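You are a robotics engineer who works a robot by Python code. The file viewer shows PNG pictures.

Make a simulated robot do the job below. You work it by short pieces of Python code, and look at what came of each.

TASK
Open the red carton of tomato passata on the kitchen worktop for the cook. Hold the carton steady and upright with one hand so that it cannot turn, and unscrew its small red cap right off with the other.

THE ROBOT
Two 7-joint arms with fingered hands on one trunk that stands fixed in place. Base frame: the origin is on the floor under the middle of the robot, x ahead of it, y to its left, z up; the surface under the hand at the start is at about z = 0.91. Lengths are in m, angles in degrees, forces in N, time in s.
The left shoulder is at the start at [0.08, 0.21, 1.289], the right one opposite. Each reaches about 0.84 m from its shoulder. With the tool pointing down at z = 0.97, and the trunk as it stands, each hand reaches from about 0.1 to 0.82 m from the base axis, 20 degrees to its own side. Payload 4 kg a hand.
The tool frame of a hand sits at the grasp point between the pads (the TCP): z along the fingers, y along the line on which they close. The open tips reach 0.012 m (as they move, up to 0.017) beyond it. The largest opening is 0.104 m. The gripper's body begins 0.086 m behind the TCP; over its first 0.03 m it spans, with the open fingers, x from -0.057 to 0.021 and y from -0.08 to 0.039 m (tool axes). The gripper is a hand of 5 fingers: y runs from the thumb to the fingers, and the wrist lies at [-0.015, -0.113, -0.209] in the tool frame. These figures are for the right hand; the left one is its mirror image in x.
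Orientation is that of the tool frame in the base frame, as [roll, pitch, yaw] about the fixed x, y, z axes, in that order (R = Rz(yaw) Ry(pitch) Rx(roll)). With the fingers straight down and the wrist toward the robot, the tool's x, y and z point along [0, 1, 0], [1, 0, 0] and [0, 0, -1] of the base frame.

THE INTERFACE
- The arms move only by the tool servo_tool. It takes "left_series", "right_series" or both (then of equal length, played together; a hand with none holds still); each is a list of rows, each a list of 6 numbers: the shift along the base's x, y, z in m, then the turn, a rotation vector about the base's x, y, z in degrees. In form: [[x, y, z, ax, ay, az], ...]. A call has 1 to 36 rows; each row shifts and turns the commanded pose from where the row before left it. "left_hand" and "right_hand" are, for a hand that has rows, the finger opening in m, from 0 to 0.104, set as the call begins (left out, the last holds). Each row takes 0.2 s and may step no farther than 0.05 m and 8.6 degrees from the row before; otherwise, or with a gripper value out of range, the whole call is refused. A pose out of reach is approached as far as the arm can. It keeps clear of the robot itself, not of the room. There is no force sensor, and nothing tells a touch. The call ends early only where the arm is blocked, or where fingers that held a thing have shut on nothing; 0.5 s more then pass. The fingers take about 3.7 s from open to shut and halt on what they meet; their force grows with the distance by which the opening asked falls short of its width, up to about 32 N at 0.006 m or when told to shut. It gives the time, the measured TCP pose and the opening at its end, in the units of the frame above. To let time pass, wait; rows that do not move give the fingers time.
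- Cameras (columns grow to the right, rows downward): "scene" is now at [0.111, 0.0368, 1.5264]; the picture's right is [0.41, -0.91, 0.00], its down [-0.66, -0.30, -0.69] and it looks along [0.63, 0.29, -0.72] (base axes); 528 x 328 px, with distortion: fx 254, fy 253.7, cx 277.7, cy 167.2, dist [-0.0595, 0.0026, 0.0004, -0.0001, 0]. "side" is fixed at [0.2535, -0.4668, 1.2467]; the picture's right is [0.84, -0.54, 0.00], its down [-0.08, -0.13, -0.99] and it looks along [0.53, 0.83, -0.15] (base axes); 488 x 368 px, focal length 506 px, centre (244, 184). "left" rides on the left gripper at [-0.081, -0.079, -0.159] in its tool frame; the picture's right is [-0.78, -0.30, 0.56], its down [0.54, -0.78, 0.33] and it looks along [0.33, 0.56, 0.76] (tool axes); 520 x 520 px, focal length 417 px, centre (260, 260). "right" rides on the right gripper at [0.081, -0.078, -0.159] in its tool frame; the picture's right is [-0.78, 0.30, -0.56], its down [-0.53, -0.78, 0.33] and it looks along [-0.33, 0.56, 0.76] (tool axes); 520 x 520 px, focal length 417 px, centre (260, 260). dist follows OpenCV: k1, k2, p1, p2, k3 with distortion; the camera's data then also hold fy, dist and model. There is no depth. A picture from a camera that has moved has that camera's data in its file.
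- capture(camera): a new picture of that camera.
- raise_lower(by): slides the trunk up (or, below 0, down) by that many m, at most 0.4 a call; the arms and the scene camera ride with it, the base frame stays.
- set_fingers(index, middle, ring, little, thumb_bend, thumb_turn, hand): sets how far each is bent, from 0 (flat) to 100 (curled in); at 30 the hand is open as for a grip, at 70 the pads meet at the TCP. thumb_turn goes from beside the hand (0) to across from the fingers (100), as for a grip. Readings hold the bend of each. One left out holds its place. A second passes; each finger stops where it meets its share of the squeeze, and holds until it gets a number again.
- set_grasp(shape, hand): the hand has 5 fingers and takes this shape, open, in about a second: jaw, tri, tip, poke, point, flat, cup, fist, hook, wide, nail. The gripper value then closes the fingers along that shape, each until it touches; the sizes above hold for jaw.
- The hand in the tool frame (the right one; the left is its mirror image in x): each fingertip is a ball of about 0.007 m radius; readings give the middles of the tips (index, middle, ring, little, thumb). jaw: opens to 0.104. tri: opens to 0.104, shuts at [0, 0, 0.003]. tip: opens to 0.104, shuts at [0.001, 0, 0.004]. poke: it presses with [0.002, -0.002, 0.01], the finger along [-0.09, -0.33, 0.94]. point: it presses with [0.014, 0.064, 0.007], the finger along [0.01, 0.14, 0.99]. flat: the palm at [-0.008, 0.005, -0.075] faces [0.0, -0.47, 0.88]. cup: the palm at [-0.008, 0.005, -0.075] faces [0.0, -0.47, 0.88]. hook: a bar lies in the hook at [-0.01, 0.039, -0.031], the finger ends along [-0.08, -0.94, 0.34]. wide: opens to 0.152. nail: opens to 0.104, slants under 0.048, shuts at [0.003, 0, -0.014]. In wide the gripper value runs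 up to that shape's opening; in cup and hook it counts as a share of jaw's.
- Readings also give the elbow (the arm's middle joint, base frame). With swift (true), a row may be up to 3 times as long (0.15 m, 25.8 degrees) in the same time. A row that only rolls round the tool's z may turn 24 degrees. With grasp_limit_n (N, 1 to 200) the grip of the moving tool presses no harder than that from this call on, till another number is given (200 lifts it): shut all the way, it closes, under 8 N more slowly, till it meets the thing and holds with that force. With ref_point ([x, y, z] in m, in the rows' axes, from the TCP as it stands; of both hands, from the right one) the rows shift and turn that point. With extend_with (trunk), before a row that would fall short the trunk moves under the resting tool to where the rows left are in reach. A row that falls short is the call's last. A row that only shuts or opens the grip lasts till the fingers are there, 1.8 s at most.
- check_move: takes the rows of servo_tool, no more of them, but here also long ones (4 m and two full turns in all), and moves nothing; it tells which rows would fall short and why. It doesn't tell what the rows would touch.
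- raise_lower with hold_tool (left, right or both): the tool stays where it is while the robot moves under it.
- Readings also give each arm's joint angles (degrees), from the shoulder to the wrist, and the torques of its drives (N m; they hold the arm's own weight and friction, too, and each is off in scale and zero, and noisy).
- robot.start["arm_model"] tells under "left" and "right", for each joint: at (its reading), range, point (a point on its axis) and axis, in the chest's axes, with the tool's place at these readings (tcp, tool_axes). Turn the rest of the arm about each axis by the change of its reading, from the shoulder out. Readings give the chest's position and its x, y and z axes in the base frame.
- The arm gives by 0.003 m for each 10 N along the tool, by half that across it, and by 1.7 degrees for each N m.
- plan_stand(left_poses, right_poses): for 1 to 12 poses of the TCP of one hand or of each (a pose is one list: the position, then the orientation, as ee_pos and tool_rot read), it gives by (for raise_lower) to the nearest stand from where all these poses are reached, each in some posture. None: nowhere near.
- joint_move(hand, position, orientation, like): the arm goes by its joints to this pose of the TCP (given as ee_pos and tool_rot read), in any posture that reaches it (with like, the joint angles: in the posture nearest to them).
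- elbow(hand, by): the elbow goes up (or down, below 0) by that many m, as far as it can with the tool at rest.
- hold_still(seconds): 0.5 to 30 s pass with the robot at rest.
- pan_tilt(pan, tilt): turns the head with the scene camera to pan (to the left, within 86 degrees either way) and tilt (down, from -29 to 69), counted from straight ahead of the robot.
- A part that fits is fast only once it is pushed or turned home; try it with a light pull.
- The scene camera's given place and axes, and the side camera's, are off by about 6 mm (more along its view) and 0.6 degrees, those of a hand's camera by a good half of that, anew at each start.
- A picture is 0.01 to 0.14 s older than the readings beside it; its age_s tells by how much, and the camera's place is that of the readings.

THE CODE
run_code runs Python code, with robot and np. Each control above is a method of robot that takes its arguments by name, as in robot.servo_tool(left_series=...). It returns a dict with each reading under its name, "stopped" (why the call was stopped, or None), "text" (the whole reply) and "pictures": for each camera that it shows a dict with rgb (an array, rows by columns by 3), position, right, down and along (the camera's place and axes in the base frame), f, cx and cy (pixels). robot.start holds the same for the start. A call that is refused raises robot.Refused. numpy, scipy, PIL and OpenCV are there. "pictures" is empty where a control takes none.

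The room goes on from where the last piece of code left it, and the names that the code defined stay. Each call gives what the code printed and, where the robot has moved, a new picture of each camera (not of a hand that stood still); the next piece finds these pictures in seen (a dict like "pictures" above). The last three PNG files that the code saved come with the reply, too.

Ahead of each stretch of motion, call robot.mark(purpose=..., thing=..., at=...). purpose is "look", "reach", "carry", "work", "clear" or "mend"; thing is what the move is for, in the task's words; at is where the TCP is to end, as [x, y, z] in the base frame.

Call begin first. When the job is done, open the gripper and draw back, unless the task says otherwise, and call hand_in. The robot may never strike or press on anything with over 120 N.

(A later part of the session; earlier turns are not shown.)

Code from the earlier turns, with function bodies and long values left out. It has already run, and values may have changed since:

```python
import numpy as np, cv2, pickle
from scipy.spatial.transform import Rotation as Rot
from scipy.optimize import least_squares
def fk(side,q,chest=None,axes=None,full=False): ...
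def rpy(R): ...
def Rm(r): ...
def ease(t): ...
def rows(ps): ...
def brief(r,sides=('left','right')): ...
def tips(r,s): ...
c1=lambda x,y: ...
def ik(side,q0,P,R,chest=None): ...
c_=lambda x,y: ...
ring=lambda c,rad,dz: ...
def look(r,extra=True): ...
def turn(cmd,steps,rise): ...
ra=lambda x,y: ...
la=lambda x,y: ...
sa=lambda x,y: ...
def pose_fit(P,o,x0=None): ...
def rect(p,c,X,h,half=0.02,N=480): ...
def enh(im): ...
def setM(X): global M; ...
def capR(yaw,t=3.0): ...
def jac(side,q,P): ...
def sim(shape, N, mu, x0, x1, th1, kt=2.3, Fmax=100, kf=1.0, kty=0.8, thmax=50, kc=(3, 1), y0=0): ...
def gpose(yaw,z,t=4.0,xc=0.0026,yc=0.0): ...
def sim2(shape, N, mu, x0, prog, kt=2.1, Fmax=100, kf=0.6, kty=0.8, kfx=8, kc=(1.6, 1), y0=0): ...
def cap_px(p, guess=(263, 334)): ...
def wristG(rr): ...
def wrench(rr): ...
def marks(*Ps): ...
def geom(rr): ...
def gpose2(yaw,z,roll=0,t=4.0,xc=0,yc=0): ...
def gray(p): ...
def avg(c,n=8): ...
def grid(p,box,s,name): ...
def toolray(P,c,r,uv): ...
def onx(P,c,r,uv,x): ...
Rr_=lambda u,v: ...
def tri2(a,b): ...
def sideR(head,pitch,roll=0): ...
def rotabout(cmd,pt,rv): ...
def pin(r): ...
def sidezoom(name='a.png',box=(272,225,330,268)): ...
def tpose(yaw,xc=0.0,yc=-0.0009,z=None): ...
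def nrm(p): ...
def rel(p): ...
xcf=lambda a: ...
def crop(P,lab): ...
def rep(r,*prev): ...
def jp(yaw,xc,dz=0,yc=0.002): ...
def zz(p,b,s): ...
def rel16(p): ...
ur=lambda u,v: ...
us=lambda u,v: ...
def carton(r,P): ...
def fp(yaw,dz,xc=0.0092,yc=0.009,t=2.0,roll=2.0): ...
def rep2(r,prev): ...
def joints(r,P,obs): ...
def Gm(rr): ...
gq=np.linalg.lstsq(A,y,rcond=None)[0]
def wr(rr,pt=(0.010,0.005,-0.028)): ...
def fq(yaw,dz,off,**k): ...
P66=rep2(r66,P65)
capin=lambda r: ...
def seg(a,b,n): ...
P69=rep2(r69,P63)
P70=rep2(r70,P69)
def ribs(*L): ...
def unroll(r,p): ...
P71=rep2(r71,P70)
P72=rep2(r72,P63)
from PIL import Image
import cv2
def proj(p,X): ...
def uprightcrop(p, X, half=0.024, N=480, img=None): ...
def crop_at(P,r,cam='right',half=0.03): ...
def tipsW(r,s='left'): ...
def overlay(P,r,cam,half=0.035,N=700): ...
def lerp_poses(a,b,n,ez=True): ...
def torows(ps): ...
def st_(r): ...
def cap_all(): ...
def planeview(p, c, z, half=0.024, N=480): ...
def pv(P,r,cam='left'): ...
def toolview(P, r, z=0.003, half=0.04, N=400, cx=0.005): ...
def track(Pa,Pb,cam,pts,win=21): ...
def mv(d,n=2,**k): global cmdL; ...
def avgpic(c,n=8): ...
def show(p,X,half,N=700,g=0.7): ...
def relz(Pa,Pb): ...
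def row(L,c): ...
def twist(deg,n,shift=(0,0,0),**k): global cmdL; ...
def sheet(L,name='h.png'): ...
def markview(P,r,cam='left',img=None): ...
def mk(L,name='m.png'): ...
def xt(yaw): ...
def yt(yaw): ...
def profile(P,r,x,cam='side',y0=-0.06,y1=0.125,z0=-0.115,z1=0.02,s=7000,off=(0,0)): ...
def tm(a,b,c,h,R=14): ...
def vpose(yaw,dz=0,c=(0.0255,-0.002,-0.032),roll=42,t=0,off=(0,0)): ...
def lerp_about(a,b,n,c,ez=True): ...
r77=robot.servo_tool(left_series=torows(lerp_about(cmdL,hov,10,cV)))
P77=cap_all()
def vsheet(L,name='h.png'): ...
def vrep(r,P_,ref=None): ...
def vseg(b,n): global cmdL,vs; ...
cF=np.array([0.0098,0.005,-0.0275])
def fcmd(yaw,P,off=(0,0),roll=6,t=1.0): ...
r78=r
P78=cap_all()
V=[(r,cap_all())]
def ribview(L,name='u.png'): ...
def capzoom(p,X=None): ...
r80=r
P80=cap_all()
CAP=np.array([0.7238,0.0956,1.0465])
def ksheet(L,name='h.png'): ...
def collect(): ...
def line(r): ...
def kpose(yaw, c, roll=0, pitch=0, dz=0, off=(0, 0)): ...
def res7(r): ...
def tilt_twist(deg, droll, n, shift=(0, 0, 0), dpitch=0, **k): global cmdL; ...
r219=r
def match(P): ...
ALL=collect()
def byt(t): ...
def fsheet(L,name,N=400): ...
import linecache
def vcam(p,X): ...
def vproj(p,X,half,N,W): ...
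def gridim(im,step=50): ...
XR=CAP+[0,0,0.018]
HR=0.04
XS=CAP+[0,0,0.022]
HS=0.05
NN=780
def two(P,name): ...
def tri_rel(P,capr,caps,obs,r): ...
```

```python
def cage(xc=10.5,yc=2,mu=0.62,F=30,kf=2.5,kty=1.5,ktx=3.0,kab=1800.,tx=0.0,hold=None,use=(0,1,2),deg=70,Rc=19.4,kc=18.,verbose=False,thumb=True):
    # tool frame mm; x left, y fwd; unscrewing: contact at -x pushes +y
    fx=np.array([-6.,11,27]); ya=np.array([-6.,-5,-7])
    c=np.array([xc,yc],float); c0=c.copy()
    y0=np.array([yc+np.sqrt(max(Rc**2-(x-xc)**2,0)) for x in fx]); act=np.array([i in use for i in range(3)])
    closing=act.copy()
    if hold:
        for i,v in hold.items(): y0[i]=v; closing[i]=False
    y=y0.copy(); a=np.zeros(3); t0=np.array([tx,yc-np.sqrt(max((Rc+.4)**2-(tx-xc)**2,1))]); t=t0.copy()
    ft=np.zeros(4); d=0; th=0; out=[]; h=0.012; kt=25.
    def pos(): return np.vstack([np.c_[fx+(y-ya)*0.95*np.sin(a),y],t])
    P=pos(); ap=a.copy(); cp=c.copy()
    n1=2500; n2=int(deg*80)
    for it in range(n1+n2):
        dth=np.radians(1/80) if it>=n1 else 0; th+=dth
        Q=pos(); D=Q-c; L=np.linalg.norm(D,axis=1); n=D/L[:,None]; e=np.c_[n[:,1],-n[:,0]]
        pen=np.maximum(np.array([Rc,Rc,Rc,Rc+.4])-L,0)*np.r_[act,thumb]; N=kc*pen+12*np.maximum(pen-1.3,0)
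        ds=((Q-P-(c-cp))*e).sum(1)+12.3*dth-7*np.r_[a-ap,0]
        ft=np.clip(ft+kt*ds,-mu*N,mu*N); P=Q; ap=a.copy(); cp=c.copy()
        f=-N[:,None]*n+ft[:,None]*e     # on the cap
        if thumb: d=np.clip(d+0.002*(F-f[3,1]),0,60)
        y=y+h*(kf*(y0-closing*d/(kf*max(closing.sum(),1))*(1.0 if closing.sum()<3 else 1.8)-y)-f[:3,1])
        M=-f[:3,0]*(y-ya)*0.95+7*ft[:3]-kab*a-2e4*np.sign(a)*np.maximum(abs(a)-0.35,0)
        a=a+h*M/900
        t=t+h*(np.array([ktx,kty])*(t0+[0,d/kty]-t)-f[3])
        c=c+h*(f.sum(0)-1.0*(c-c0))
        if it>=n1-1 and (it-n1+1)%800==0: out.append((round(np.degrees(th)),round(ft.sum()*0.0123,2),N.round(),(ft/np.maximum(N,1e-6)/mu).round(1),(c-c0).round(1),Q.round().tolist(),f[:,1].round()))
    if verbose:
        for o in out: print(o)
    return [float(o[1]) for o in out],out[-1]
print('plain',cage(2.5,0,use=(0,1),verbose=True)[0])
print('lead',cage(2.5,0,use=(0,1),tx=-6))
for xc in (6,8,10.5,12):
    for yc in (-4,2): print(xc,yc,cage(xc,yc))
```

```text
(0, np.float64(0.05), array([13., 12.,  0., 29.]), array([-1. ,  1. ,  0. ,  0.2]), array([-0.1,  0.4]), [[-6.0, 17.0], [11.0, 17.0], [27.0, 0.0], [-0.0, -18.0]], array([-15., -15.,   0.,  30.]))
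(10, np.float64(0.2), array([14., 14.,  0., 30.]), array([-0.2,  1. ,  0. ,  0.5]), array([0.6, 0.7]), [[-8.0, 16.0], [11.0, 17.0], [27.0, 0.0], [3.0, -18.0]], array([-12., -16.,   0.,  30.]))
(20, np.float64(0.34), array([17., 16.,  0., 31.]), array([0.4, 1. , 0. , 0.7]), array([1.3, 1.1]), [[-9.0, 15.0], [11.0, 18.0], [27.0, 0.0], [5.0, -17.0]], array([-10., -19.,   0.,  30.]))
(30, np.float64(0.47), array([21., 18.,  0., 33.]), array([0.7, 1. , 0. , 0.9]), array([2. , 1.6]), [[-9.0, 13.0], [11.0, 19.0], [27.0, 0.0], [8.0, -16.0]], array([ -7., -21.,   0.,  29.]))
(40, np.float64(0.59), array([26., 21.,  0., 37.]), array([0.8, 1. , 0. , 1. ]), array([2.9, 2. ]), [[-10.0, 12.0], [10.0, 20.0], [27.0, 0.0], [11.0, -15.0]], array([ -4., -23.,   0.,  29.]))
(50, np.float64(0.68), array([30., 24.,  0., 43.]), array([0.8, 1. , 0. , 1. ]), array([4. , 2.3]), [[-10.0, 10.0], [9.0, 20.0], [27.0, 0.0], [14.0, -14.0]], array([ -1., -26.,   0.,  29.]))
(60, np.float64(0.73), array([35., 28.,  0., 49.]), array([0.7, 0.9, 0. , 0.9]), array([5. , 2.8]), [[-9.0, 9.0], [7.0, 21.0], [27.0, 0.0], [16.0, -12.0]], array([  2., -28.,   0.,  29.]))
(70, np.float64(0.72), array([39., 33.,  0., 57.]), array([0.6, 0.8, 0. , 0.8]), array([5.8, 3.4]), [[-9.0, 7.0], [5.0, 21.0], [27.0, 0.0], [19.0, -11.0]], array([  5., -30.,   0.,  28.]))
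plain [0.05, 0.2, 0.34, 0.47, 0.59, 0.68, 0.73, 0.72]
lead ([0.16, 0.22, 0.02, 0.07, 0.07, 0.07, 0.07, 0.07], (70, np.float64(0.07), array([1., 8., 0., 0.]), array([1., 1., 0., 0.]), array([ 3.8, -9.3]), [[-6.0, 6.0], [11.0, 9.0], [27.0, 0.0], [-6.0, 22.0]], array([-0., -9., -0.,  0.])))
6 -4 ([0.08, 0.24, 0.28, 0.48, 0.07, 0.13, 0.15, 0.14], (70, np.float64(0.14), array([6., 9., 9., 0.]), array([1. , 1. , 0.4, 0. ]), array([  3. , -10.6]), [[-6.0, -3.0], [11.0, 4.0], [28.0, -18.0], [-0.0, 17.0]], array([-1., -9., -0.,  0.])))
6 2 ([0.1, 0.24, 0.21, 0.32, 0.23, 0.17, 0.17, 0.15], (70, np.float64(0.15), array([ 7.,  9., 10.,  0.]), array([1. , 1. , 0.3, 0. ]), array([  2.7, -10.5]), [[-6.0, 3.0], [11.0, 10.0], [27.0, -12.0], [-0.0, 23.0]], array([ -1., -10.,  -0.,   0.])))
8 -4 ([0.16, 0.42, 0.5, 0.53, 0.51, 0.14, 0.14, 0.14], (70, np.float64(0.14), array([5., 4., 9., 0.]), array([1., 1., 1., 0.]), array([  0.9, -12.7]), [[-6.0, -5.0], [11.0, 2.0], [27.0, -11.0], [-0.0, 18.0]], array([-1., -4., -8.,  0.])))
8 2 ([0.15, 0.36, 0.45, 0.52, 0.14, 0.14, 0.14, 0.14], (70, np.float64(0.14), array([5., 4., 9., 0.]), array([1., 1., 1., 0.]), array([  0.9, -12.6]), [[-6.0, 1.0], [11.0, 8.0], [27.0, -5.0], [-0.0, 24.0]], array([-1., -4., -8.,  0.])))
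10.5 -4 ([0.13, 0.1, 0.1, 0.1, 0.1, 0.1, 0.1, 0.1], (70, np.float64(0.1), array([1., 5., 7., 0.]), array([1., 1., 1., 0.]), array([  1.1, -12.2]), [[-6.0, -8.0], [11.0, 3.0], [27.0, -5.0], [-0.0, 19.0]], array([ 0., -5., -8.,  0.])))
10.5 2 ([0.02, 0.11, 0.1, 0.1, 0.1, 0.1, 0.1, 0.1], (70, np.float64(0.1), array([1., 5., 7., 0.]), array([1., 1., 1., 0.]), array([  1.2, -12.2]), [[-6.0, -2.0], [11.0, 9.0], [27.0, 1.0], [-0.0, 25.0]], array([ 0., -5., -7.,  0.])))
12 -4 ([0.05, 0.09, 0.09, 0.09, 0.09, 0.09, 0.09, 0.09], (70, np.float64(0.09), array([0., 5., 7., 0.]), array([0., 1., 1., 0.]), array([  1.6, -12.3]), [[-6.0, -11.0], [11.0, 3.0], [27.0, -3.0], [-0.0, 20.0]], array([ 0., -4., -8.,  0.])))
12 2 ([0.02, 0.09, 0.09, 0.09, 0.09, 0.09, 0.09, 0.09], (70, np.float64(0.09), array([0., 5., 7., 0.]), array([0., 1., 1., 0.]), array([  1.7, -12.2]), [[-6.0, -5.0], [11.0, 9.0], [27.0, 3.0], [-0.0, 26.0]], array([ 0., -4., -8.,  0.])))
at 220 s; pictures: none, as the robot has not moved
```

```python
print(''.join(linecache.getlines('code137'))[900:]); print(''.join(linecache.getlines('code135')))
for r in ALL:
    t=r['time']
    R=Rm(r['left_tool_rot']); c=R.T@(CAP-np.array(r['left_ee_pos']))
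    if 149<t<165: c=np.array([0.0025,-0.001,0.003])
    if 125<t<190 and not 140<t<180: c=np.array([0.0095,0.0075,-0.030])
    q=r['left_joint angles'];P,Rk=fk('left',q);J=jac('left',q,P+Rk@c);res=np.array(r['left_joint torques'])-Gm(r)@gq
    Fz=res[1]/J[1,2]
    if abs(Fz)>9: print(t,'Fz2 %.0f'%Fz,'pred',(J[:,2]*Fz).round(2),'res-pred',(res-J[:,2]*Fz).round(2))
r=byt(187.4);q=r['left_joint angles'];P,Rk=fk('left',q);print(jac('left',q,P+Rk@[0.0095,0.0075,-0.030]).round(3))
```

```text
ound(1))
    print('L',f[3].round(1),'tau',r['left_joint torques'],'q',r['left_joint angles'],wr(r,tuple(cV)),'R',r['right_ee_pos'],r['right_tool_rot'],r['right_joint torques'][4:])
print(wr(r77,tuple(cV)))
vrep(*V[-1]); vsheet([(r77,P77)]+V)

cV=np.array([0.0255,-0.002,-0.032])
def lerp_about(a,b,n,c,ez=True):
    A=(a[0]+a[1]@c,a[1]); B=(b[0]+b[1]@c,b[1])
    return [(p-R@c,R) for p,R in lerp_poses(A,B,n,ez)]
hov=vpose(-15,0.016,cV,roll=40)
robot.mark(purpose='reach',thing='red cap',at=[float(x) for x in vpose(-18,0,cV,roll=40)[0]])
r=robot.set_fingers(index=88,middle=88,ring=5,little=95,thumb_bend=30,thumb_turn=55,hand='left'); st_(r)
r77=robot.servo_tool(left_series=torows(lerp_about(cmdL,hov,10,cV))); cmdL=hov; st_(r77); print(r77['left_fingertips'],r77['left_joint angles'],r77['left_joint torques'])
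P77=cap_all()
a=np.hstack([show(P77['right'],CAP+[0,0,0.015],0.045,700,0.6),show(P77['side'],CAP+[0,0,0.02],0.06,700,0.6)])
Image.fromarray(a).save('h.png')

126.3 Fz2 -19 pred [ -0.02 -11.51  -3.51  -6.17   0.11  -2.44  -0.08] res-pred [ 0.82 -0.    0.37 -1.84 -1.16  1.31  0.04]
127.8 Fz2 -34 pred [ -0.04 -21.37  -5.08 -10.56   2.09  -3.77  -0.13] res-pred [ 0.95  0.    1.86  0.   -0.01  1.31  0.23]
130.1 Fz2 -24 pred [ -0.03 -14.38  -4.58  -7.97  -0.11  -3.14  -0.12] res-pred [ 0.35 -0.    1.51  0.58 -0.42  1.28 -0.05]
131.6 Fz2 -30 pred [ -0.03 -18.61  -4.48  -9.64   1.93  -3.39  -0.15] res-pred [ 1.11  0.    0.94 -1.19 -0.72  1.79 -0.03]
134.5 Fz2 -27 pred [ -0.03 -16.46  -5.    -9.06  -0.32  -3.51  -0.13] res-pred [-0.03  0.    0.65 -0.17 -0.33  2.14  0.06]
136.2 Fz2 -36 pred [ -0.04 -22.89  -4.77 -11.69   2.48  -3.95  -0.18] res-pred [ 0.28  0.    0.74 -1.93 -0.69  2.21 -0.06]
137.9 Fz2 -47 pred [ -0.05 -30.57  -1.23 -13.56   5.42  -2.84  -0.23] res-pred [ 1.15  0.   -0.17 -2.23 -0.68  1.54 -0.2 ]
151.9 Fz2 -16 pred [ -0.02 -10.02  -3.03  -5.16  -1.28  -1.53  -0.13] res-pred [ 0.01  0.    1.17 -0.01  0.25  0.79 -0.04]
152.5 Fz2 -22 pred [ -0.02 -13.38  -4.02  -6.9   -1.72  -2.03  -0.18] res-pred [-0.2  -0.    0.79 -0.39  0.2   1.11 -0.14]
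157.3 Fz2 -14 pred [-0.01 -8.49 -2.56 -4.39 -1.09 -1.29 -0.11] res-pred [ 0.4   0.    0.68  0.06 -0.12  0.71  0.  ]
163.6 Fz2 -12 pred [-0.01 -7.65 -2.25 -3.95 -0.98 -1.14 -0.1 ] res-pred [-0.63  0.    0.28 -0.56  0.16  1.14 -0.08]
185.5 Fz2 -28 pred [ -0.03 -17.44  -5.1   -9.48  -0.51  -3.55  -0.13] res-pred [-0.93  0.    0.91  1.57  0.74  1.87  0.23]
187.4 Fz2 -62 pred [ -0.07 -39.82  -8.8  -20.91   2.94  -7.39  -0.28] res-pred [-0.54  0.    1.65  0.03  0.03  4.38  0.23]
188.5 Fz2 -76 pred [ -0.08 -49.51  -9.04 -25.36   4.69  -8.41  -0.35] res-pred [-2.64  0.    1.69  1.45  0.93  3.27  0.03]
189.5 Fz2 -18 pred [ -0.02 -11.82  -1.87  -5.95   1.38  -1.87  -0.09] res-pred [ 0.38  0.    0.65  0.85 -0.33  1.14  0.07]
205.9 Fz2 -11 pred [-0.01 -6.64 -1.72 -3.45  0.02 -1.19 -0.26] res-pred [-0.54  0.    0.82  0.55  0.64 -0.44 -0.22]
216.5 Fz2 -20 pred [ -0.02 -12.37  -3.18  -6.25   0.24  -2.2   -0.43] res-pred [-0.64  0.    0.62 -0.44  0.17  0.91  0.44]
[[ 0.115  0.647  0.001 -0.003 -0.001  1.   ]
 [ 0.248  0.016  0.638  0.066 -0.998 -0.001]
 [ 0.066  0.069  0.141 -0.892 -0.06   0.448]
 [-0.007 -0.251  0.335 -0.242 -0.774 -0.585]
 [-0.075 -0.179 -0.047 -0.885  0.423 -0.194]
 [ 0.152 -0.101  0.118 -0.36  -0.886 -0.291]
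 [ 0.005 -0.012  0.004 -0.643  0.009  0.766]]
at 220 s; pictures: none, as the robot has not moved
```

```python
CAPn=CAP.copy(); CAP=np.array([0.7225,0.093,1.0455])
DD=[]
for (r_,_),(yw,Pn) in zip(V[:3],((-18,32),(6,72),(14,90))):
    c=fcmd(yw,Pn); DD.append((r_['left_joint angles'],np.array(r_['left_joint torques'])-Gm(r_)@gq,(np.array(r_['left_ee_pos'])-c[0])*1000,Rot.from_matrix(Rm(r_['left_tool_rot'])@c[1].T).as_rotvec(degrees=True)))
    print(r_['time'],r_['chest position'],r_['chest axes'][0],r_['right_ee_pos'],r_['right_joint torques'])
CAP=CAPn
def add(q,tau,dp,dr):
    rr={'left_joint angles':q}; DD.append((q,np.array(tau)-Gm(rr)@gq,np.array(dp),np.array(dr)))
add([6.9,69.1,-38.4,41.4,33.2,-65.0,-3.4],[0.36,22.04,2.52,6.2,-0.37,0.8,0.06],[0.1,1.2,0.4],[0,-0.2,0])
add([6.9,69.1,-38.3,41.6,33.3,-65.2,-3.3],[1.38,20.41,2.16,4.38,-0.71,0.68,-0.14],[-0.6,0.1,2.8],[-0.1,-0.3,0])
add([6.7,69.2,-38.3,41.5,33.3,-65.1,-3.5],[1.23,15.25,1.38,2.24,-0.45,0.62,0.0],[-1.2,-0.4,5.7],[-0.1,-0.5,-0.2])
add([6.6,69.1,-38.1,41.2,33.4,-64.5,-3.7],[-0.32,11.88,0.39,0.76,-0.19,-0.01,0.07],[1.3,-2.2,9.4],[-0.3,-0.8,-0.3])
add([5.3,68.0,-39.9,44.8,22.3,-68.8,17.3],[-0.32,10.74,0.19,-0.31,0.0,-0.48,0.06],[1.3,0.2,9.2],[-0.5,-0.8,-0.7])
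add([4.1,67.1,-39.5,46.0,17.3,-71.3,30.0],[2.51,13.65,0.85,-0.43,-1.7,-1.18,-0.3],[3.4,-4.5,7.9],[-0.4,-0.9,-0.3])
add([7.2,70.5,-36.7,40.4,35.9,-66.2,-4.4],[0.08,23.93,2.91,5.97,0.05,0.79,0.01],[-0.6,0.8,-1.0],[0,-0.3,0.2])
add([3.9,69.4,-38.7,47.0,17.5,-75.6,29.6],[0.09,23.95,2.8,6.13,-0.57,0.66,-0.01],[1.2,-1.1,-1.4],[0.1,-0.3,0.1])
A=[];b=[]
for q,res,dp,dr in DD:
    print(res.round(2),dp.round(1),dr.round(1))
    P,_=fk('left',q);J=jac('left',q,P); W=np.r_[[1000/1.]*3,[57.3/0.2]*3]
    A.append(-(J.T*res)*W[:,None]); b.append(np.r_[dp/1.,dr/0.2])
from scipy.optimize import nnls
cj,rn=nnls(np.vstack(A),np.hstack(b)); print('k',(1/np.maximum(cj,1e-9)).round(),rn)
print(((np.vstack(A)@cj-np.hstack(b)).reshape(-1,6)*[1,1,1,.2,.2,.2]).round(1))
print(r219['right_joint torques'],r78['right_joint torques'])
```

```text
185.5 [0.0008, 0.0022, 1.2907] [1.0, 0.0003, -0.0003] [0.7248, 0.0987, 0.9981] [0.01, 14.18, -1.64, 5.41, -0.42, 0.15, 0.22]
187.4 [-0.0045, 0.0009, 1.2907] [1.0, 0.0002, 0.0034] [0.7255, 0.0977, 0.9981] [-2.84, 15.96, -2.95, 6.07, -0.64, 0.19, 0.4]
188.5 [-0.0041, 0.0008, 1.2907] [1.0, 0.0, 0.0032] [0.7237, 0.0972, 0.9992] [-2.53, 15.66, -2.13, 6.25, -0.38, 0.61, 0.26]
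[ -0.96 -17.44  -4.19  -7.91   0.23  -1.68   0.1 ] [ 2.6 -0.5 15.2] [-0.1 -1.7 -0. ]
[ -0.61 -39.82  -7.15 -20.88   2.97  -3.01  -0.05] [ 3.3 -1.2 35.9] [ 0.  -3.1 -0.4]
[ -2.72 -49.51  -7.35 -23.91   5.62  -5.14  -0.32] [ 9.2 -2.8 42.5] [-0.5 -3.6 -1. ]
[ 0.02 -1.21 -0.27 -0.28 -0.31 -0.03  0.01] [0.1 1.2 0.4] [ 0.  -0.2  0. ]
[ 1.04 -2.83 -0.64 -2.1  -0.65 -0.15 -0.19] [-0.6  0.1  2.8] [-0.1 -0.3  0. ]
[ 0.89 -8.   -1.42 -4.23 -0.39 -0.21 -0.05] [-1.2 -0.4  5.7] [-0.1 -0.5 -0.2]
[ -0.66 -11.39  -2.39  -5.74  -0.14  -0.85   0.02] [ 1.3 -2.2  9.4] [-0.3 -0.8 -0.3]
[ -0.66 -12.37  -2.57  -6.7    0.41  -1.28   0.01] [1.3 0.2 9.2] [-0.5 -0.8 -0.7]
[ 2.17 -9.41 -1.77 -6.84 -1.12 -1.94 -0.32] [ 3.4 -4.5  7.9] [-0.4 -0.9 -0.3]
[-0.26  0.57  0.2  -0.54  0.05 -0.04 -0.02] [-0.6  0.8 -1. ] [ 0.  -0.3  0.2]
[-0.25  0.88  0.16 -0.13  0.03 -0.09 -0.04] [ 1.2 -1.1 -1.4] [ 0.1 -0.3  0.1]
k [1.055e+03 1.175e+03 9.400e+02 7.400e+02 6.930e+02 1.000e+09 1.000e+09] 14.291744003737433
[[ 2.  -0.7 -1.7 -0.1  0.3 -0.2]
 [ 7.3 -3.8 -3.7 -0.5 -0.2 -0.3]
 [ 4.8 -1.9 -3.2  0.1 -0.4  0.4]
 [ 0.1 -1.4  0.4 -0.   0.1 -0. ]
 [ 1.1 -1.5 -0.3  0.   0.  -0.1]
 [ 3.  -1.4  0.7 -0.  -0.2 -0. ]
 [ 1.5  1.  -0.3  0.2 -0.1  0.1]
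 [ 1.8 -1.6  0.8  0.4 -0.2  0.5]
 [-1.4  0.8  0.3  0.2  0.1 -0.1]
 [ 0.5 -0.8  0.9  0.   0.3 -0.2]
 [-1.4  1.2  1.  -0.1  0.3 -0.1]]
[1.4, 12.28, -0.41, 4.87, -0.3, -0.38, -0.02] [-0.54, 12.78, -1.29, 4.57, -0.13, 0.42, 0.16]
at 220 s; pictures: none, as the robot has not moved
```

```python
XR=CAP+[0,0,0.035]; HR=0.055; XS=CAP+[0,0,0.045]; HS=0.065
two(P80,'a.png'); two(P77,'b.png'); two(P78,'c.png')
for r_ in (r80,r77,r78): print(r_['time'],r_['left_bend'],r_['left_fingertips'])
```

```text
197.0 [78.0, 80.0, 78.0, 85.0, 76.0, 20.0] [[-0.0039, -0.0088, -0.0104], [0.0104, -0.0101, -0.0176], [0.0256, -0.0087, -0.0151], [0.0335, -0.0147, -0.0374], [-0.0737, -0.0031, -0.0245]]
175.2 [85.0, 88.0, 5.0, 95.0, 34.0, 55.0] [[-0.0043, -0.0156, -0.0271], [0.0087, -0.0135, -0.0342], [0.032, 0.0922, -0.0185], [0.0344, -0.0134, -0.0592], [-0.065, -0.0563, -0.0169]]
183.0 [97.0, 21.0, 79.0, 100.0, 33.0, 19.0] [[-0.0056, -0.0103, -0.0529], [0.0114, 0.0744, -0.0026], [0.025, -0.0125, -0.0166], [0.0358, -0.0106, -0.0659], [-0.0998, -0.0386, -0.0532]]
at 220 s; pictures: a.png, b.png, c.png
```

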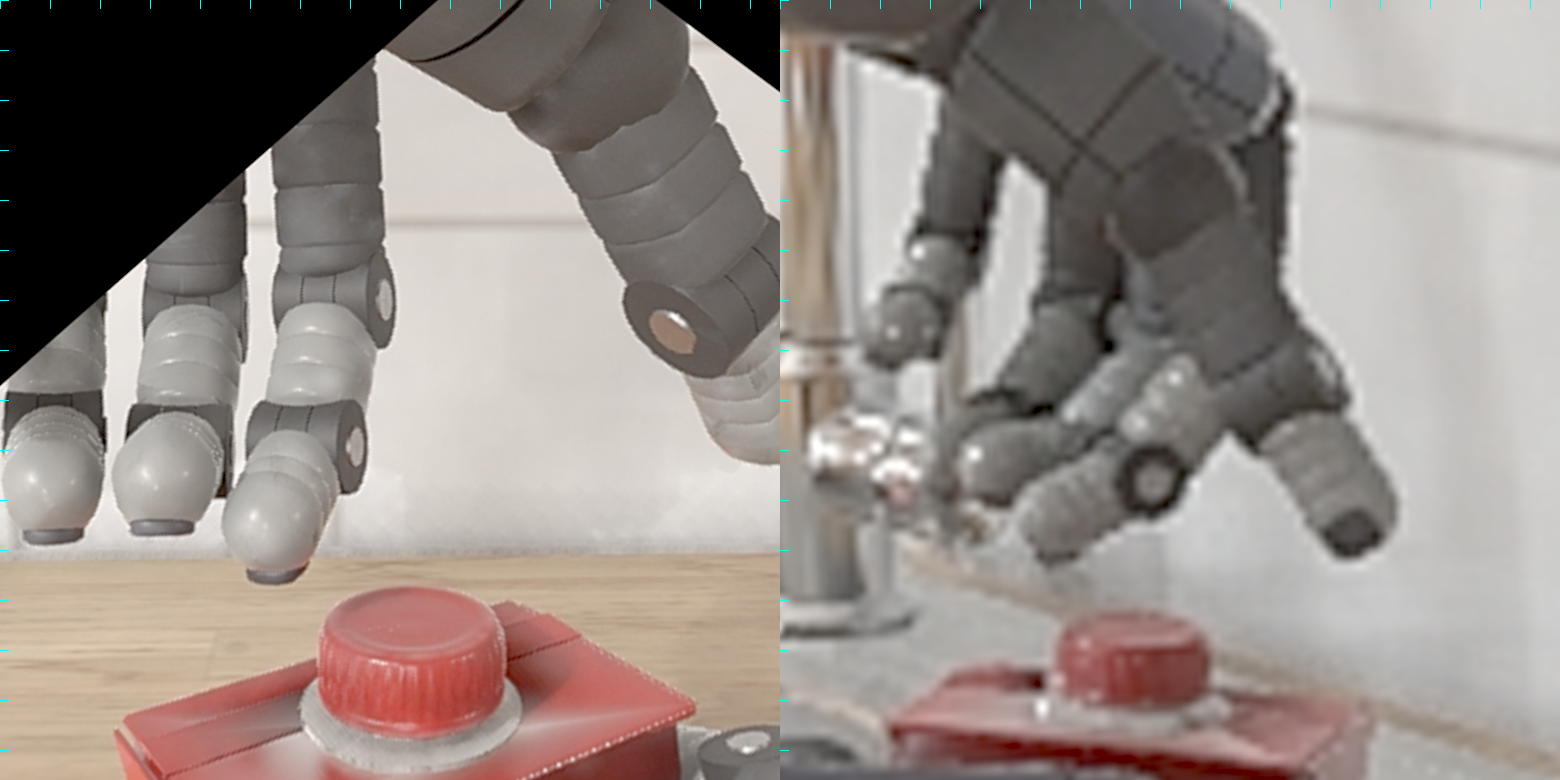

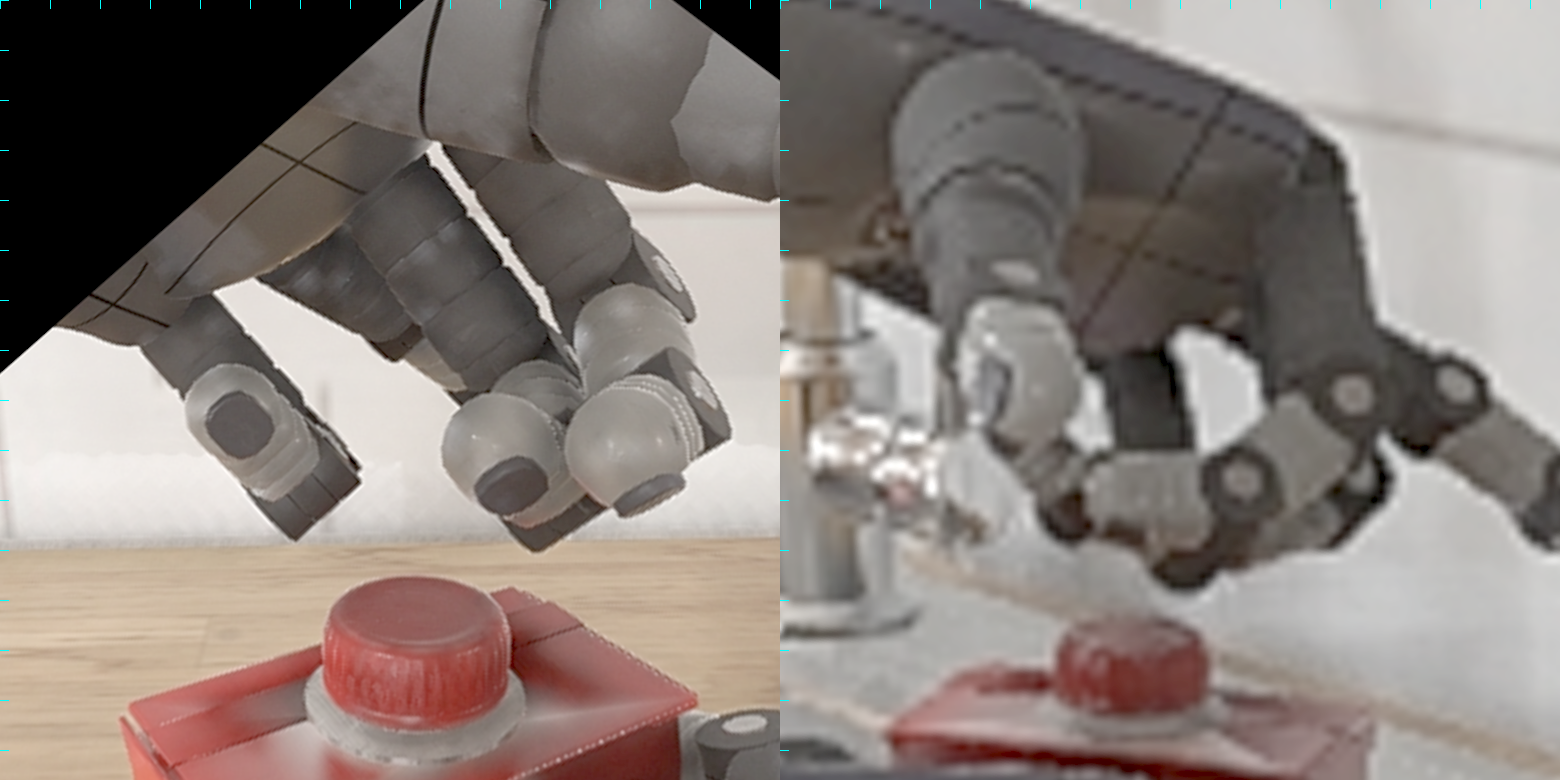

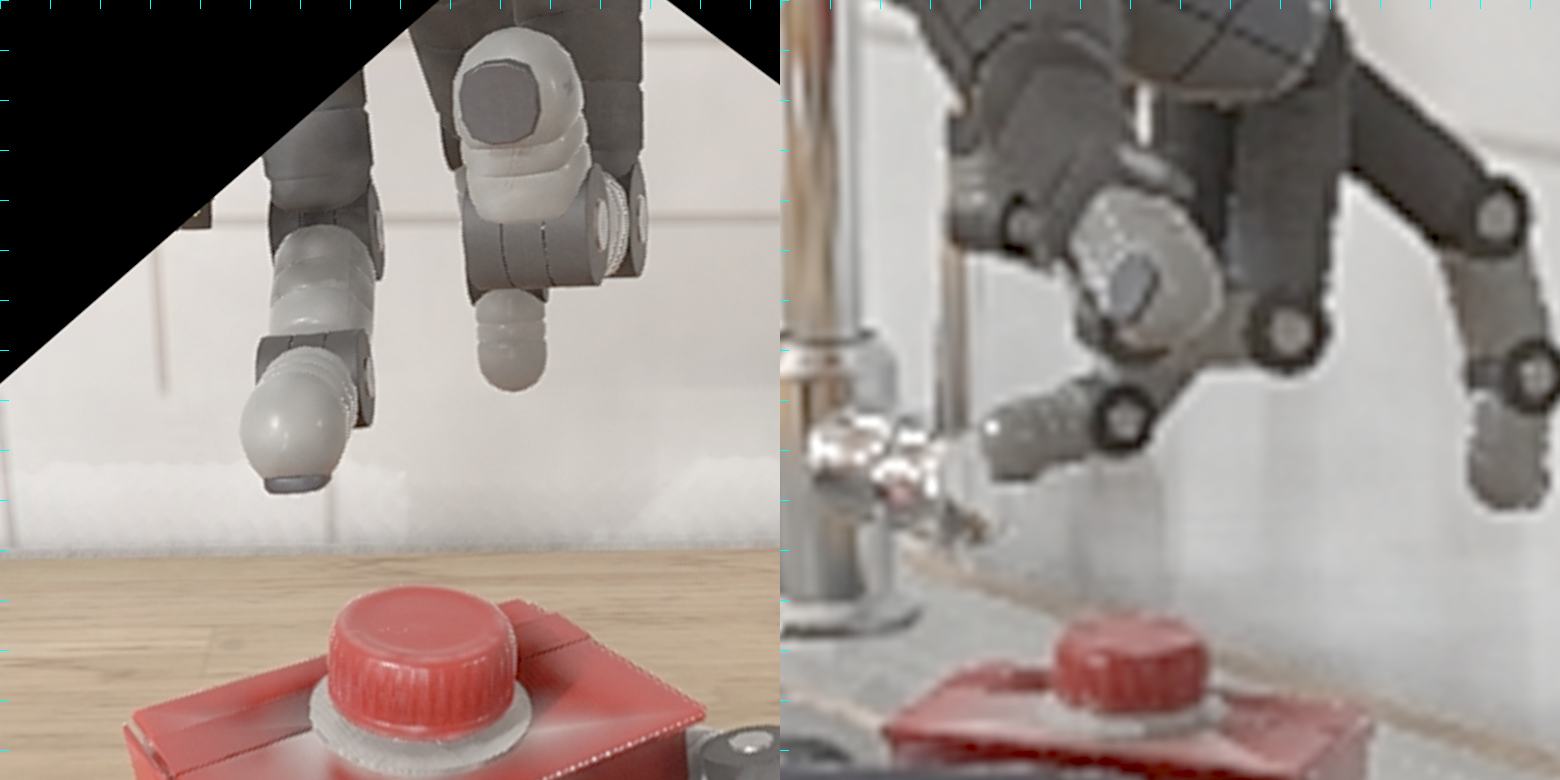

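```python
tri_rel(P80,(412,622),(353,632),{'idxDIP':((356,447),(372,480),7.5),'idxTip':((272,520),(275,517),0),'midTip':((168,472),(222,460),0)},r80)
tri_rel(P77,(416,612),(352,634),{'idxDIP':((703,392),(463,480),7.5),'idxPIP':((668,272),(572,393),8),'idxTip':((626,445),(342,495),0)},r77)
tri_rel(P78,(421,623),(351,634),{'ringDIP':((368,378),(344,420),7.5),'ringTip':((294,430),(238,438),0),'idxPIP':((643,215),(508,330),8)},r78)
T_=[]
for r in ALL:
    w=wr(r,(0,0,0))
    if abs(w['Fz'])<1.5 and r['left_shape']=='fingers':
        for i in range(4): T_.append((i,int(r['left_bend'][i]),tuple((np.array(r['left_fingertips'][i])*1000).round(1).tolist())))
for i in range(4): print(i,sorted(set((b,t) for j,b,t in T_ if j==i)))
```

```text
197.0 [179.7, -0.1, 90.4] offs [22.  8.] [-37. -18.] tips [[-3.9, -8.8, -10.4], [25.6, -8.7, -15.100000000000001]]
   idxDIP rel cap (x left,y fwd,up) [15.8 11.5 23.8] tool [ -7.4   3.4 -17.7] [ 0.  1.  0. -2.]
   idxTip rel cap (x left,y fwd,up) [20.3 -0.1 16.7] tool [ -2.9  -8.2 -10.6] [-0.  0.  0. -1.]
   midTip rel cap (x left,y fwd,up) [34.9 -0.1 24.2] tool [ 11.7  -8.1 -18.1] [ 0.  0.  0. -1.]
175.2 [180.0, 39.9, 75.2] offs [26. -1.] [-38. -16.] tips [[-4.3, -15.6, -27.099999999999998], [32.0, 92.2, -18.5]]
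   idxDIP rel cap (x left,y fwd,up) [-33.4   1.5  31.6] tool [ -6.3  -0.6 -23.4] [ 0.  1.  1. -4.]
   idxPIP rel cap (x left,y fwd,up) [-27.7  23.8  43.4] tool [ -9.4  21.7 -36. ] [ 0.  2.  1. -6.]
   idxTip rel cap (x left,y fwd,up) [-29.7 -15.2  33.9] tool [ -4.9 -17.3 -27.5] [ 0.  1.  1. -4.]
183.0 [178.9, 6.2, 74.0] offs [32.  9.] [-39. -16.] tips [[-5.6, -10.3, -52.900000000000006], [25.0, -12.5, -16.6]]
   ringDIP rel cap (x left,y fwd,up) [16.1  2.8 35.7] tool [ 30.3   8.1 -19.6] [ 0.  1.  1. -4.]
   ringTip rel cap (x left,y fwd,up) [ 13.6 -14.6  33.6] tool [ 28.1  -9.3 -17.5] [ 0.  1.  1. -3.]
   idxPIP rel cap (x left,y fwd,up) [-20.8  15.1  58.7] tool [ -8.8  20.8 -38.1] [ 0.  3.  0. -7.]
0 [(61, (-5.8, 17.6, 3.9)), (62, (-6.7, 16.9, 4.1)), (66, (-13.0, 11.5, 3.0)), (70, (-6.7, 9.5, 1.8)), (70, (-6.6, 11.7, 3.3)), (71, (-6.6, 6.2, 1.9)), (71, (-5.1, 5.9, 1.2)), (73, (-5.1, 3.7, -1.3)), (76, (-5.3, -5.9, -5.8)), (78, (-3.9, -8.8, -10.4)), (79, (-3.8, -11.8, -10.7)), (83, (-4.6, -15.3, -20.4)), (86, (-5.8, -2.2, -34.3)), (91, (-4.1, -16.4, -41.1)), (94, (-4.7, -12.3, -48.2)), (94, (-4.2, -12.8, -46.9)), (97, (-5.6, -10.3, -52.9))]
1 [(1, (9.8, 106.1, -18.4)), (3, (11.0, 102.2, -15.5)), (21, (11.4, 74.4, -2.6)), (36, (9.9, 49.8, 7.7)), (61, (10.1, 18.0, 4.3)), (62, (10.9, 17.1, 5.1)), (65, (11.7, 16.8, 2.3)), (69, (10.1, 10.3, 0.2)), (70, (11.6, 7.8, 1.8)), (73, (8.8, 2.6, -2.0)), (76, (10.0, -3.7, -7.2)), (76, (10.3, -5.2, -7.0)), (78, (8.5, -11.9, -8.9)), (78, (9.3, -8.7, -11.3)), (80, (10.4, -10.1, -17.6))]
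2 [(59, (28.4, 21.7, 0.0)), (66, (27.9, 11.7, 0.4)), (67, (26.6, 11.7, -0.1)), (75, (26.0, -2.6, -9.2)), (78, (25.6, -8.7, -15.1)), (79, (25.0, -12.5, -16.6)), (80, (27.4, -2.1, -26.8)), (83, (23.7, -18.7, -25.3)), (91, (23.9, -16.8, -46.1)), (94, (23.4, -14.4, -51.7)), (94, (23.9, -15.3, -53.1)), (100, (25.8, -4.2, -65.9))]
3 [(59, (41.5, 24.7, -11.9)), (67, (41.8, 12.9, -12.1)), (67, (43.1, 13.9, -12.8)), (78, (35.7, -6.2, -24.0)), (84, (33.1, -12.8, -36.5)), (84, (34.1, -17.2, -32.8)), (85, (33.5, -14.7, -37.4)), (96, (33.2, -16.7, -58.7)), (100, (35.8, -10.6, -65.9)), (100, (35.8, -8.8, -67.7)), (100, (37.5, -6.7, -71.1))]
at 220 s; pictures: none, as the robot has not moved
```

```python
import time
def rotv(v,k,a):
    c,s=np.cos(a)[...,None],np.sin(a)[...,None]
    return v*c+crs(k,v)*s+k*(k*v).sum(-1,keepdims=True)*(1-c)
def crs(a,b): return np.stack([a[...,1]*b[...,2]-a[...,2]*b[...,1],a[...,2]*b[...,0]-a[...,0]*b[...,2],a[...,0]*b[...,1]-a[...,1]*b[...,0]],-1)
FM=np.array([[-12.5,26,-77.5],[33,24,-79.5]]); FL=np.array([[41.5,25.8,15.2],[39,24.8,15.0]]); FRHO=np.radians([-6.5,6.0]); FA0=np.radians([3.5,-2.])
Uv=np.array([0,.88,.47]);Uv/=np.linalg.norm(Uv); Nv=np.array([0,-Uv[2],Uv[1]])
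def qnom(b):
    b=np.asarray(b,float); i1=np.radians(84-0.12*(b-78)); i2=np.radians(47.5-2.75*(b-78)); i3=np.radians(28-5.55*(b-78))
    t1=np.pi-i1-np.arctan2(Uv[2],Uv[1]); return np.stack([FA0+0*b,t1,i1-i2,i2-i3],-1)
def fkf(q,M):
    sh=q.shape[:-1]+(3,); U=np.broadcast_to(Uv,sh)
    n=rotv(np.broadcast_to(Nv,sh),U,-FRHO+0*q[...,0]); u=rotv(U,n,q[...,0]); ax=crs(u,n)
    th=np.cumsum(q[...,1:],-1); d=u[...,None,:]*np.cos(th)[...,None]+n[...,None,:]*np.sin(th)[...,None]
    Pj=M[...,None,:]+np.concatenate([0*d[...,:1,:],np.cumsum(d*FL[...,None],-2)],-2)
    return Pj,n,ax
for b in (76,78,85,91,94,97,100):
    Pj,_,_=fkf(qnom([b,b]),FM); print(b,Pj[0,1:].round(1).tolist(),Pj[1,1:].round(1).tolist())
```

```text
76 [[-9.1, 21.9, -36.3], [-6.0, 6.4, -15.9], [-4.0, -5.3, -6.4]] [[29.7, 20.1, -40.8], [27.0, 5.3, -21.2], [25.4, -6.3, -11.8]]
78 [[-9.1, 21.7, -36.4], [-5.9, 4.4, -17.5], [-3.9, -9.0, -10.5]] [[29.7, 20.0, -40.8], [27.0, 3.3, -22.7], [25.4, -9.9, -15.7]]
85 [[-9.0, 21.1, -36.4], [-5.7, -1.5, -24.4], [-4.3, -16.3, -27.4]] [[29.7, 19.4, -40.9], [27.1, -2.3, -29.3], [26.1, -17.0, -32.2]]
91 [[-9.0, 20.6, -36.5], [-5.9, -4.5, -31.4], [-5.5, -15.4, -42.1]] [[29.7, 18.9, -41.0], [27.3, -5.3, -36.1], [27.3, -16.0, -46.5]]
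94 [[-9.0, 20.3, -36.5], [-6.1, -5.3, -35.2], [-6.2, -12.7, -48.4]] [[29.6, 18.7, -41.0], [27.5, -6.0, -39.6], [28.0, -13.3, -52.7]]
97 [[-8.9, 20.1, -36.6], [-6.3, -5.5, -38.9], [-7.0, -8.8, -53.7]] [[29.6, 18.4, -41.0], [27.8, -6.2, -43.2], [28.7, -9.5, -57.8]]
100 [[-8.9, 19.8, -36.6], [-6.6, -5.2, -42.6], [-7.8, -4.1, -57.7]] [[29.6, 18.2, -41.1], [28.1, -5.9, -46.8], [29.3, -4.8, -61.7]]
at 220 s; pictures: none, as the robot has not moved
```

```python
obsx=[(0,76,3,-5.3),(0,78,3,-3.9),(0,83,3,-4.6),(0,85,3,-4.3),(0,91,3,-4.1),(0,94,3,-4.4),(0,94,3,-4.4),(0,97,3,-5),(0,94,1,-9),(0,85,1,-9.2),(0,94,2,-5.5),(0,85,2,-6),(0,78,2,-7.4),
      (1,75,3,26),(1,78,3,25.6),(1,79,3,25),(1,83,3,23.7),(1,91,3,23.9),(1,94,3,23.6),(1,94,3,23.6),(1,100,3,25.8),(1,94,1,29.3)]
def fx_(v):
    global FRHO,FA0
    FM[:,0]=v[:2];FRHO=v[2:4];FA0=v[4:]
    return np.array([fkf(qnom([b,b]),FM)[0][i,j,0]-x for i,b,j,x in obsx])
s=least_squares(fx_,np.r_[FM[:,0],FRHO,FA0]);print(s.x.round(3),fx_(s.x).round(1))
def fork(C,steps=(500,2600),tw=40,log=False):
    g=lambda k:np.array([c[k] for c in C],float); n_=len(C)
    q0=qnom(np.c_[g('bI'),g('bR')]); q=q0.copy(); M=np.broadcast_to(FM,(n_,2,3))
    # hand frame: x left, y fwd, z down; columns are the tool axes
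    Rp=Rot.from_euler('x',-g('pitch')[:,None],degrees=True).as_matrix()
    P0=np.einsum('nij,nfkj->nfki',Rp,fkf(q,M)[0]); yc=g('yc'); pts=np.zeros((n_,2,3))
    for i in range(n_):
        for f in range(2):
            o=P0[i,f,[3,2,1]]; yy=np.maximum.accumulate(o[:,1]); y_=max(yc[i],yy[1]-(0 if q0[i,f,3]>0.85 else 10))
            pts[i,f]=[np.interp(y_,yy,o[:,0]),yc[i],np.interp(y_,yy,o[:,2])]
    d=pts[:,1]-pts[:,0]; roll=np.arctan2(-d[:,2],d[:,0]); seff=np.hypot(d[:,0],d[:,2])
    Rr=Rot.from_euler('y',-(roll+np.radians(g('dr')))[:,None]).as_matrix(); R=Rr@Rp
    mid=np.einsum('nij,nj->ni',Rr,pts.mean(1)); c0=mid+np.c_[g('dx'),g('dy'),np.full(n_,8.5)]
    c=c0.copy(); mu=np.c_[g('mu'),g('mu'),g('mup')][:,None,:]; rad=np.c_[g('r')+.5,g('r'),np.full(n_,6.2)][:,None,:]
    kc=np.array([80,80,25.]); kq=np.c_[g('kab'),g('kp'),g('kp'),g('kp')][:,None,:]*1000; tm=np.c_[g('tm')*.5,g('tm'),g('tm')*.6,g('tm')*.4][:,None,:]*1000
    mob=1/np.array([120*30**2,110*62**2*1.2,110*32**2,110*18**2+3e4])
    ft=np.zeros((n_,2,3,3)); dq=0*q; dc=0*c; Tm=np.zeros(n_); best=np.zeros((n_,8)); Fz=g('Fz'); s=np.full((n_,2,3),.5); dead=np.zeros(n_,bool); Rc=13.25; Ts=np.zeros(n_); H=[]
    def dist(p):
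        rho=np.hypot(p[...,0],p[...,1]); return np.hypot(np.maximum(rho-Rc,0),np.maximum(-p[...,2],0))
    for it in range(sum(steps)):
        k2=(it-steps[0])/steps[1]; dth=np.radians(tw)/steps[1] if k2>=0 else 0
        F=Fz*(min(it/steps[0]*1.3,1)*0.7+0.3*np.clip(k2*3,0,1))
        Pj,nn,ax=fkf(q,M); Pj=Pj@R.transpose(0,2,1)[:,None]-c[:,None,None]; nn=nn@R.transpose(0,2,1); ax=ax@R.transpose(0,2,1)
        A=Pj[:,:,:3]; D=Pj[:,:,1:]-A
        for _ in range(12 if it==0 else 1):
            e=0.02; p=A+D*s[...,None]; f0=dist(p); f1=dist(p+e*D); f2=dist(p-e*D)
            s=np.clip(s-np.clip((f1-f2)/(2*e)/np.maximum((f1+f2-2*f0)/e**2,25),-.1,.1),0,1)
        p=A+D*s[...,None]; rho=np.hypot(p[...,0],p[...,1]); cp=np.concatenate([p[...,:2]*np.minimum(Rc/rho,1)[...,None],np.maximum(p[...,2:],0)],-1)
        v=p-cp; L=np.linalg.norm(v,axis=-1)+1e-9; nr=v/L[...,None]; N=kc*np.maximum(rad-L,0)
        Jm=np.stack([crs(nn[:,:,None],cp-Pj[:,:,:1])]+[crs(ax[:,:,None],cp-Pj[:,:,j:j+1])*(np.arange(3)>=j)[:,None] for j in range(3)],-1)
        ds=(Jm@dq[:,:,None,:,None])[...,0]-dc[:,None,None]+dth*np.stack([cp[...,1],-cp[...,0],0*rho],-1)
        ft=ft-60*ds; ft-=nr*(ft*nr).sum(-1,keepdims=True); m=np.linalg.norm(ft,axis=-1)+1e-9; ft*=np.minimum(mu*N/m,1)[...,None]
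        f=ft+N[...,None]*nr   # on the fingers
        tau=np.einsum('nflij,nfli->nfj',Jm,f)+np.clip(kq*(q0-q),-tm,tm); tau[...,0]-=5e4*np.sign(q[...,0])*np.maximum(abs(q[...,0])-.35,0)
        dq=tau*mob*0.9; q=q+dq; Fc=-f.sum((1,2))
        lat=-5.5*(c-c0)[:,:2]; lim=0.19*(F+5)+4; m=np.linalg.norm(lat,axis=1)+1e-9; lat*=np.minimum(lim/m,1)[:,None]
        fl=np.maximum(mid[:,2]-4-c[:,2],0)*100
        dc=(Fc+np.c_[lat,-F+fl])/260; c=c+dc
        T=-(cp[...,1]*f[...,0]-cp[...,0]*f[...,1]).sum((1,2))/1000; Ts+=0.03*(T-Ts)
        dead|=m/5.5>11
        row_=np.c_[N.sum(2),c-mid,np.degrees(q-q0)[:,:,0],np.full(n_,k2*tw)]
        up=(Ts>Tm)&~dead; Tm[up]=Ts[up]; best[up]=row_[up]
        if log and it%260==239: H.append((Ts.copy(),row_,Fc.copy(),fkf(q,M)[0][:,:,3]))
    ct=np.einsum('nji,nj->ni',R,mid)
    return dict(T=Tm,best=best,roll=np.degrees(roll),seff=seff,mid=ct,H=H)
base=dict(bI=97,bR=95,pitch=2.7,yc=6,dr=0,dx=0,dy=0,mu=0.55,mup=0.62,r=8.0,kab=1.8,kp=20,tm=2.4,Fz=78)
t0=time.time(); o=fork([dict(base,dr=d,dy=dy) for d,dy in ((-3,0),(0,0),(3,0),(1,-2))],log=True); print(time.time()-t0,o['T'],o['roll'],o['seff'])
for k in (1,3):
    for h in o['H']: print(round(h[0][k],2),h[1][k].round(1),h[2][k].round(),h[3][k].round().tolist())
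```

```text
[-10.072  29.682  -0.069   0.063   0.121  -0.154] [-0.1 -1.   0.5  0.4 -0.  -0.1 -0.1 -0.1 -0.1 -0.  -0.   0.   0.6  0.2 -0.4 -0.1  0.3 -0.3  0.4  0.4 -0.6  0.2]
0.8999769687652588 [0.7236 0.7566 0.7692 0.7007] [5.3351 5.3351 5.3351 5.3351] [35.2118 35.2118 35.2118 35.2118]
0.04 [14.4 20.3 -0.  -0.4  6.4  0.1  0.1 -4. ] [-0. -3. 33.] [[-5.0, -9.0, -54.0], [24.0, -12.0, -55.0]]
0.06 [26.2 31.7 -0.  -0.8  6.   0.2  0.1 -0. ] [-0. -4. 55.] [[-5.0, -9.0, -55.0], [24.0, -12.0, -56.0]]
0.37 [20.7 45.5 -0.1 -0.9  5.9  0.  -0.3  4. ] [-0. -6. 62.] [[-5.0, -9.0, -55.0], [24.0, -12.0, -55.0]]
0.47 [26.7 49.2 -0.3 -1.1  5.8 -0.  -0.8  8. ] [-2. -6. 68.] [[-5.0, -9.0, -55.0], [24.0, -11.0, -55.0]]
0.56 [34.1 53.3 -0.5 -0.9  5.7  0.5 -1.5 12. ] [-3. -5. 75.] [[-5.0, -10.0, -56.0], [24.0, -11.0, -55.0]]
0.62 [39.9 54.3 -0.6 -0.6  5.6  1.1 -2.2 16. ] [-4. -3. 78.] [[-5.0, -10.0, -56.0], [24.0, -11.0, -55.0]]
0.65 [44.1 53.6 -0.8  0.   5.5  1.8 -2.9 20. ] [-4.  1. 78.] [[-4.0, -10.0, -56.0], [23.0, -11.0, -55.0]]
0.68 [47.5 52.8 -0.8  0.6  5.4  2.3 -3.6 24. ] [-5.  4. 78.] [[-4.0, -10.0, -56.0], [23.0, -11.0, -54.0]]
0.71 [50.4 51.8 -0.8  1.3  5.3  2.8 -4.3 28. ] [-5.  8. 78.] [[-4.0, -10.0, -57.0], [23.0, -11.0, -54.0]]
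0.73 [53.  50.5 -0.8  1.9  5.2  3.1 -4.8 32. ] [-5. 11. 78.] [[-4.0, -10.0, -57.0], [23.0, -11.0, -54.0]]
0.75 [56.3 48.1 -0.8  2.5  5.2  3.7 -5.4 36. ] [-4. 14. 78.] [[-3.0, -10.0, -57.0], [23.0, -11.0, -54.0]]
0.76 [58.5 45.6 -0.8  2.9  5.1  4.1 -5.7 40. ] [-4. 16. 78.] [[-3.0, -10.0, -57.0], [22.0, -11.0, -54.0]]
0.06 [ 7.3 25.1 -0.2 -2.7  6.5 -0.   0.6 -4. ] [-1. -4. 33.] [[-5.0, -9.0, -54.0], [24.0, -12.0, -56.0]]
0.08 [19.5 37.1 -0.2 -3.1  6.1 -0.2  0.8 -0. ] [-1. -6. 55.] [[-5.0, -9.0, -54.0], [24.0, -12.0, -56.0]]
0.32 [15.  46.4 -0.3 -3.4  6.  -0.7  0.5  4. ] [-2. -8. 61.] [[-5.0, -9.0, -55.0], [24.0, -12.0, -56.0]]
0.41 [21.  50.4 -0.6 -3.6  5.9 -0.8  0.3  8. ] [-3. -9. 68.] [[-5.0, -9.0, -55.0], [24.0, -12.0, -56.0]]
0.5 [27.8 54.1 -0.8 -3.7  5.7 -0.6 -0.  12. ] [-5. -9. 75.] [[-5.0, -9.0, -56.0], [24.0, -11.0, -56.0]]
0.56 [33.3 54.7 -1.1 -3.6  5.6 -0.3 -0.4 16. ] [-6. -8. 78.] [[-5.0, -10.0, -56.0], [24.0, -11.0, -55.0]]
0.6 [37.7 53.6 -1.3 -3.2  5.6  0.3 -0.7 20. ] [-7. -6. 78.] [[-5.0, -10.0, -56.0], [24.0, -11.0, -55.0]]
0.63 [41.5 52.7 -1.5 -2.8  5.5  0.8 -1.2 24. ] [-8. -4. 78.] [[-5.0, -10.0, -56.0], [24.0, -11.0, -55.0]]
0.65 [44.6 51.8 -1.6 -2.4  5.5  1.3 -1.6 28. ] [-9. -2. 78.] [[-4.0, -10.0, -56.0], [24.0, -11.0, -55.0]]
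0.67 [47.2 50.8 -1.6 -1.9  5.5  1.7 -2.  32. ] [-9.  1. 78.] [[-4.0, -10.0, -57.0], [24.0, -11.0, -55.0]]
0.69 [49.2 49.8 -1.7 -1.4  5.4  2.1 -2.4 36. ] [-9.  4. 78.] [[-4.0, -10.0, -57.0], [23.0, -11.0, -55.0]]
0.7 [51.  48.7 -1.7 -1.   5.4  2.3 -2.8 40. ] [-9.  6. 78.] [[-4.0, -10.0, -57.0], [23.0, -11.0, -54.0]]
at 220 s; pictures: none, as the robot has not moved
```

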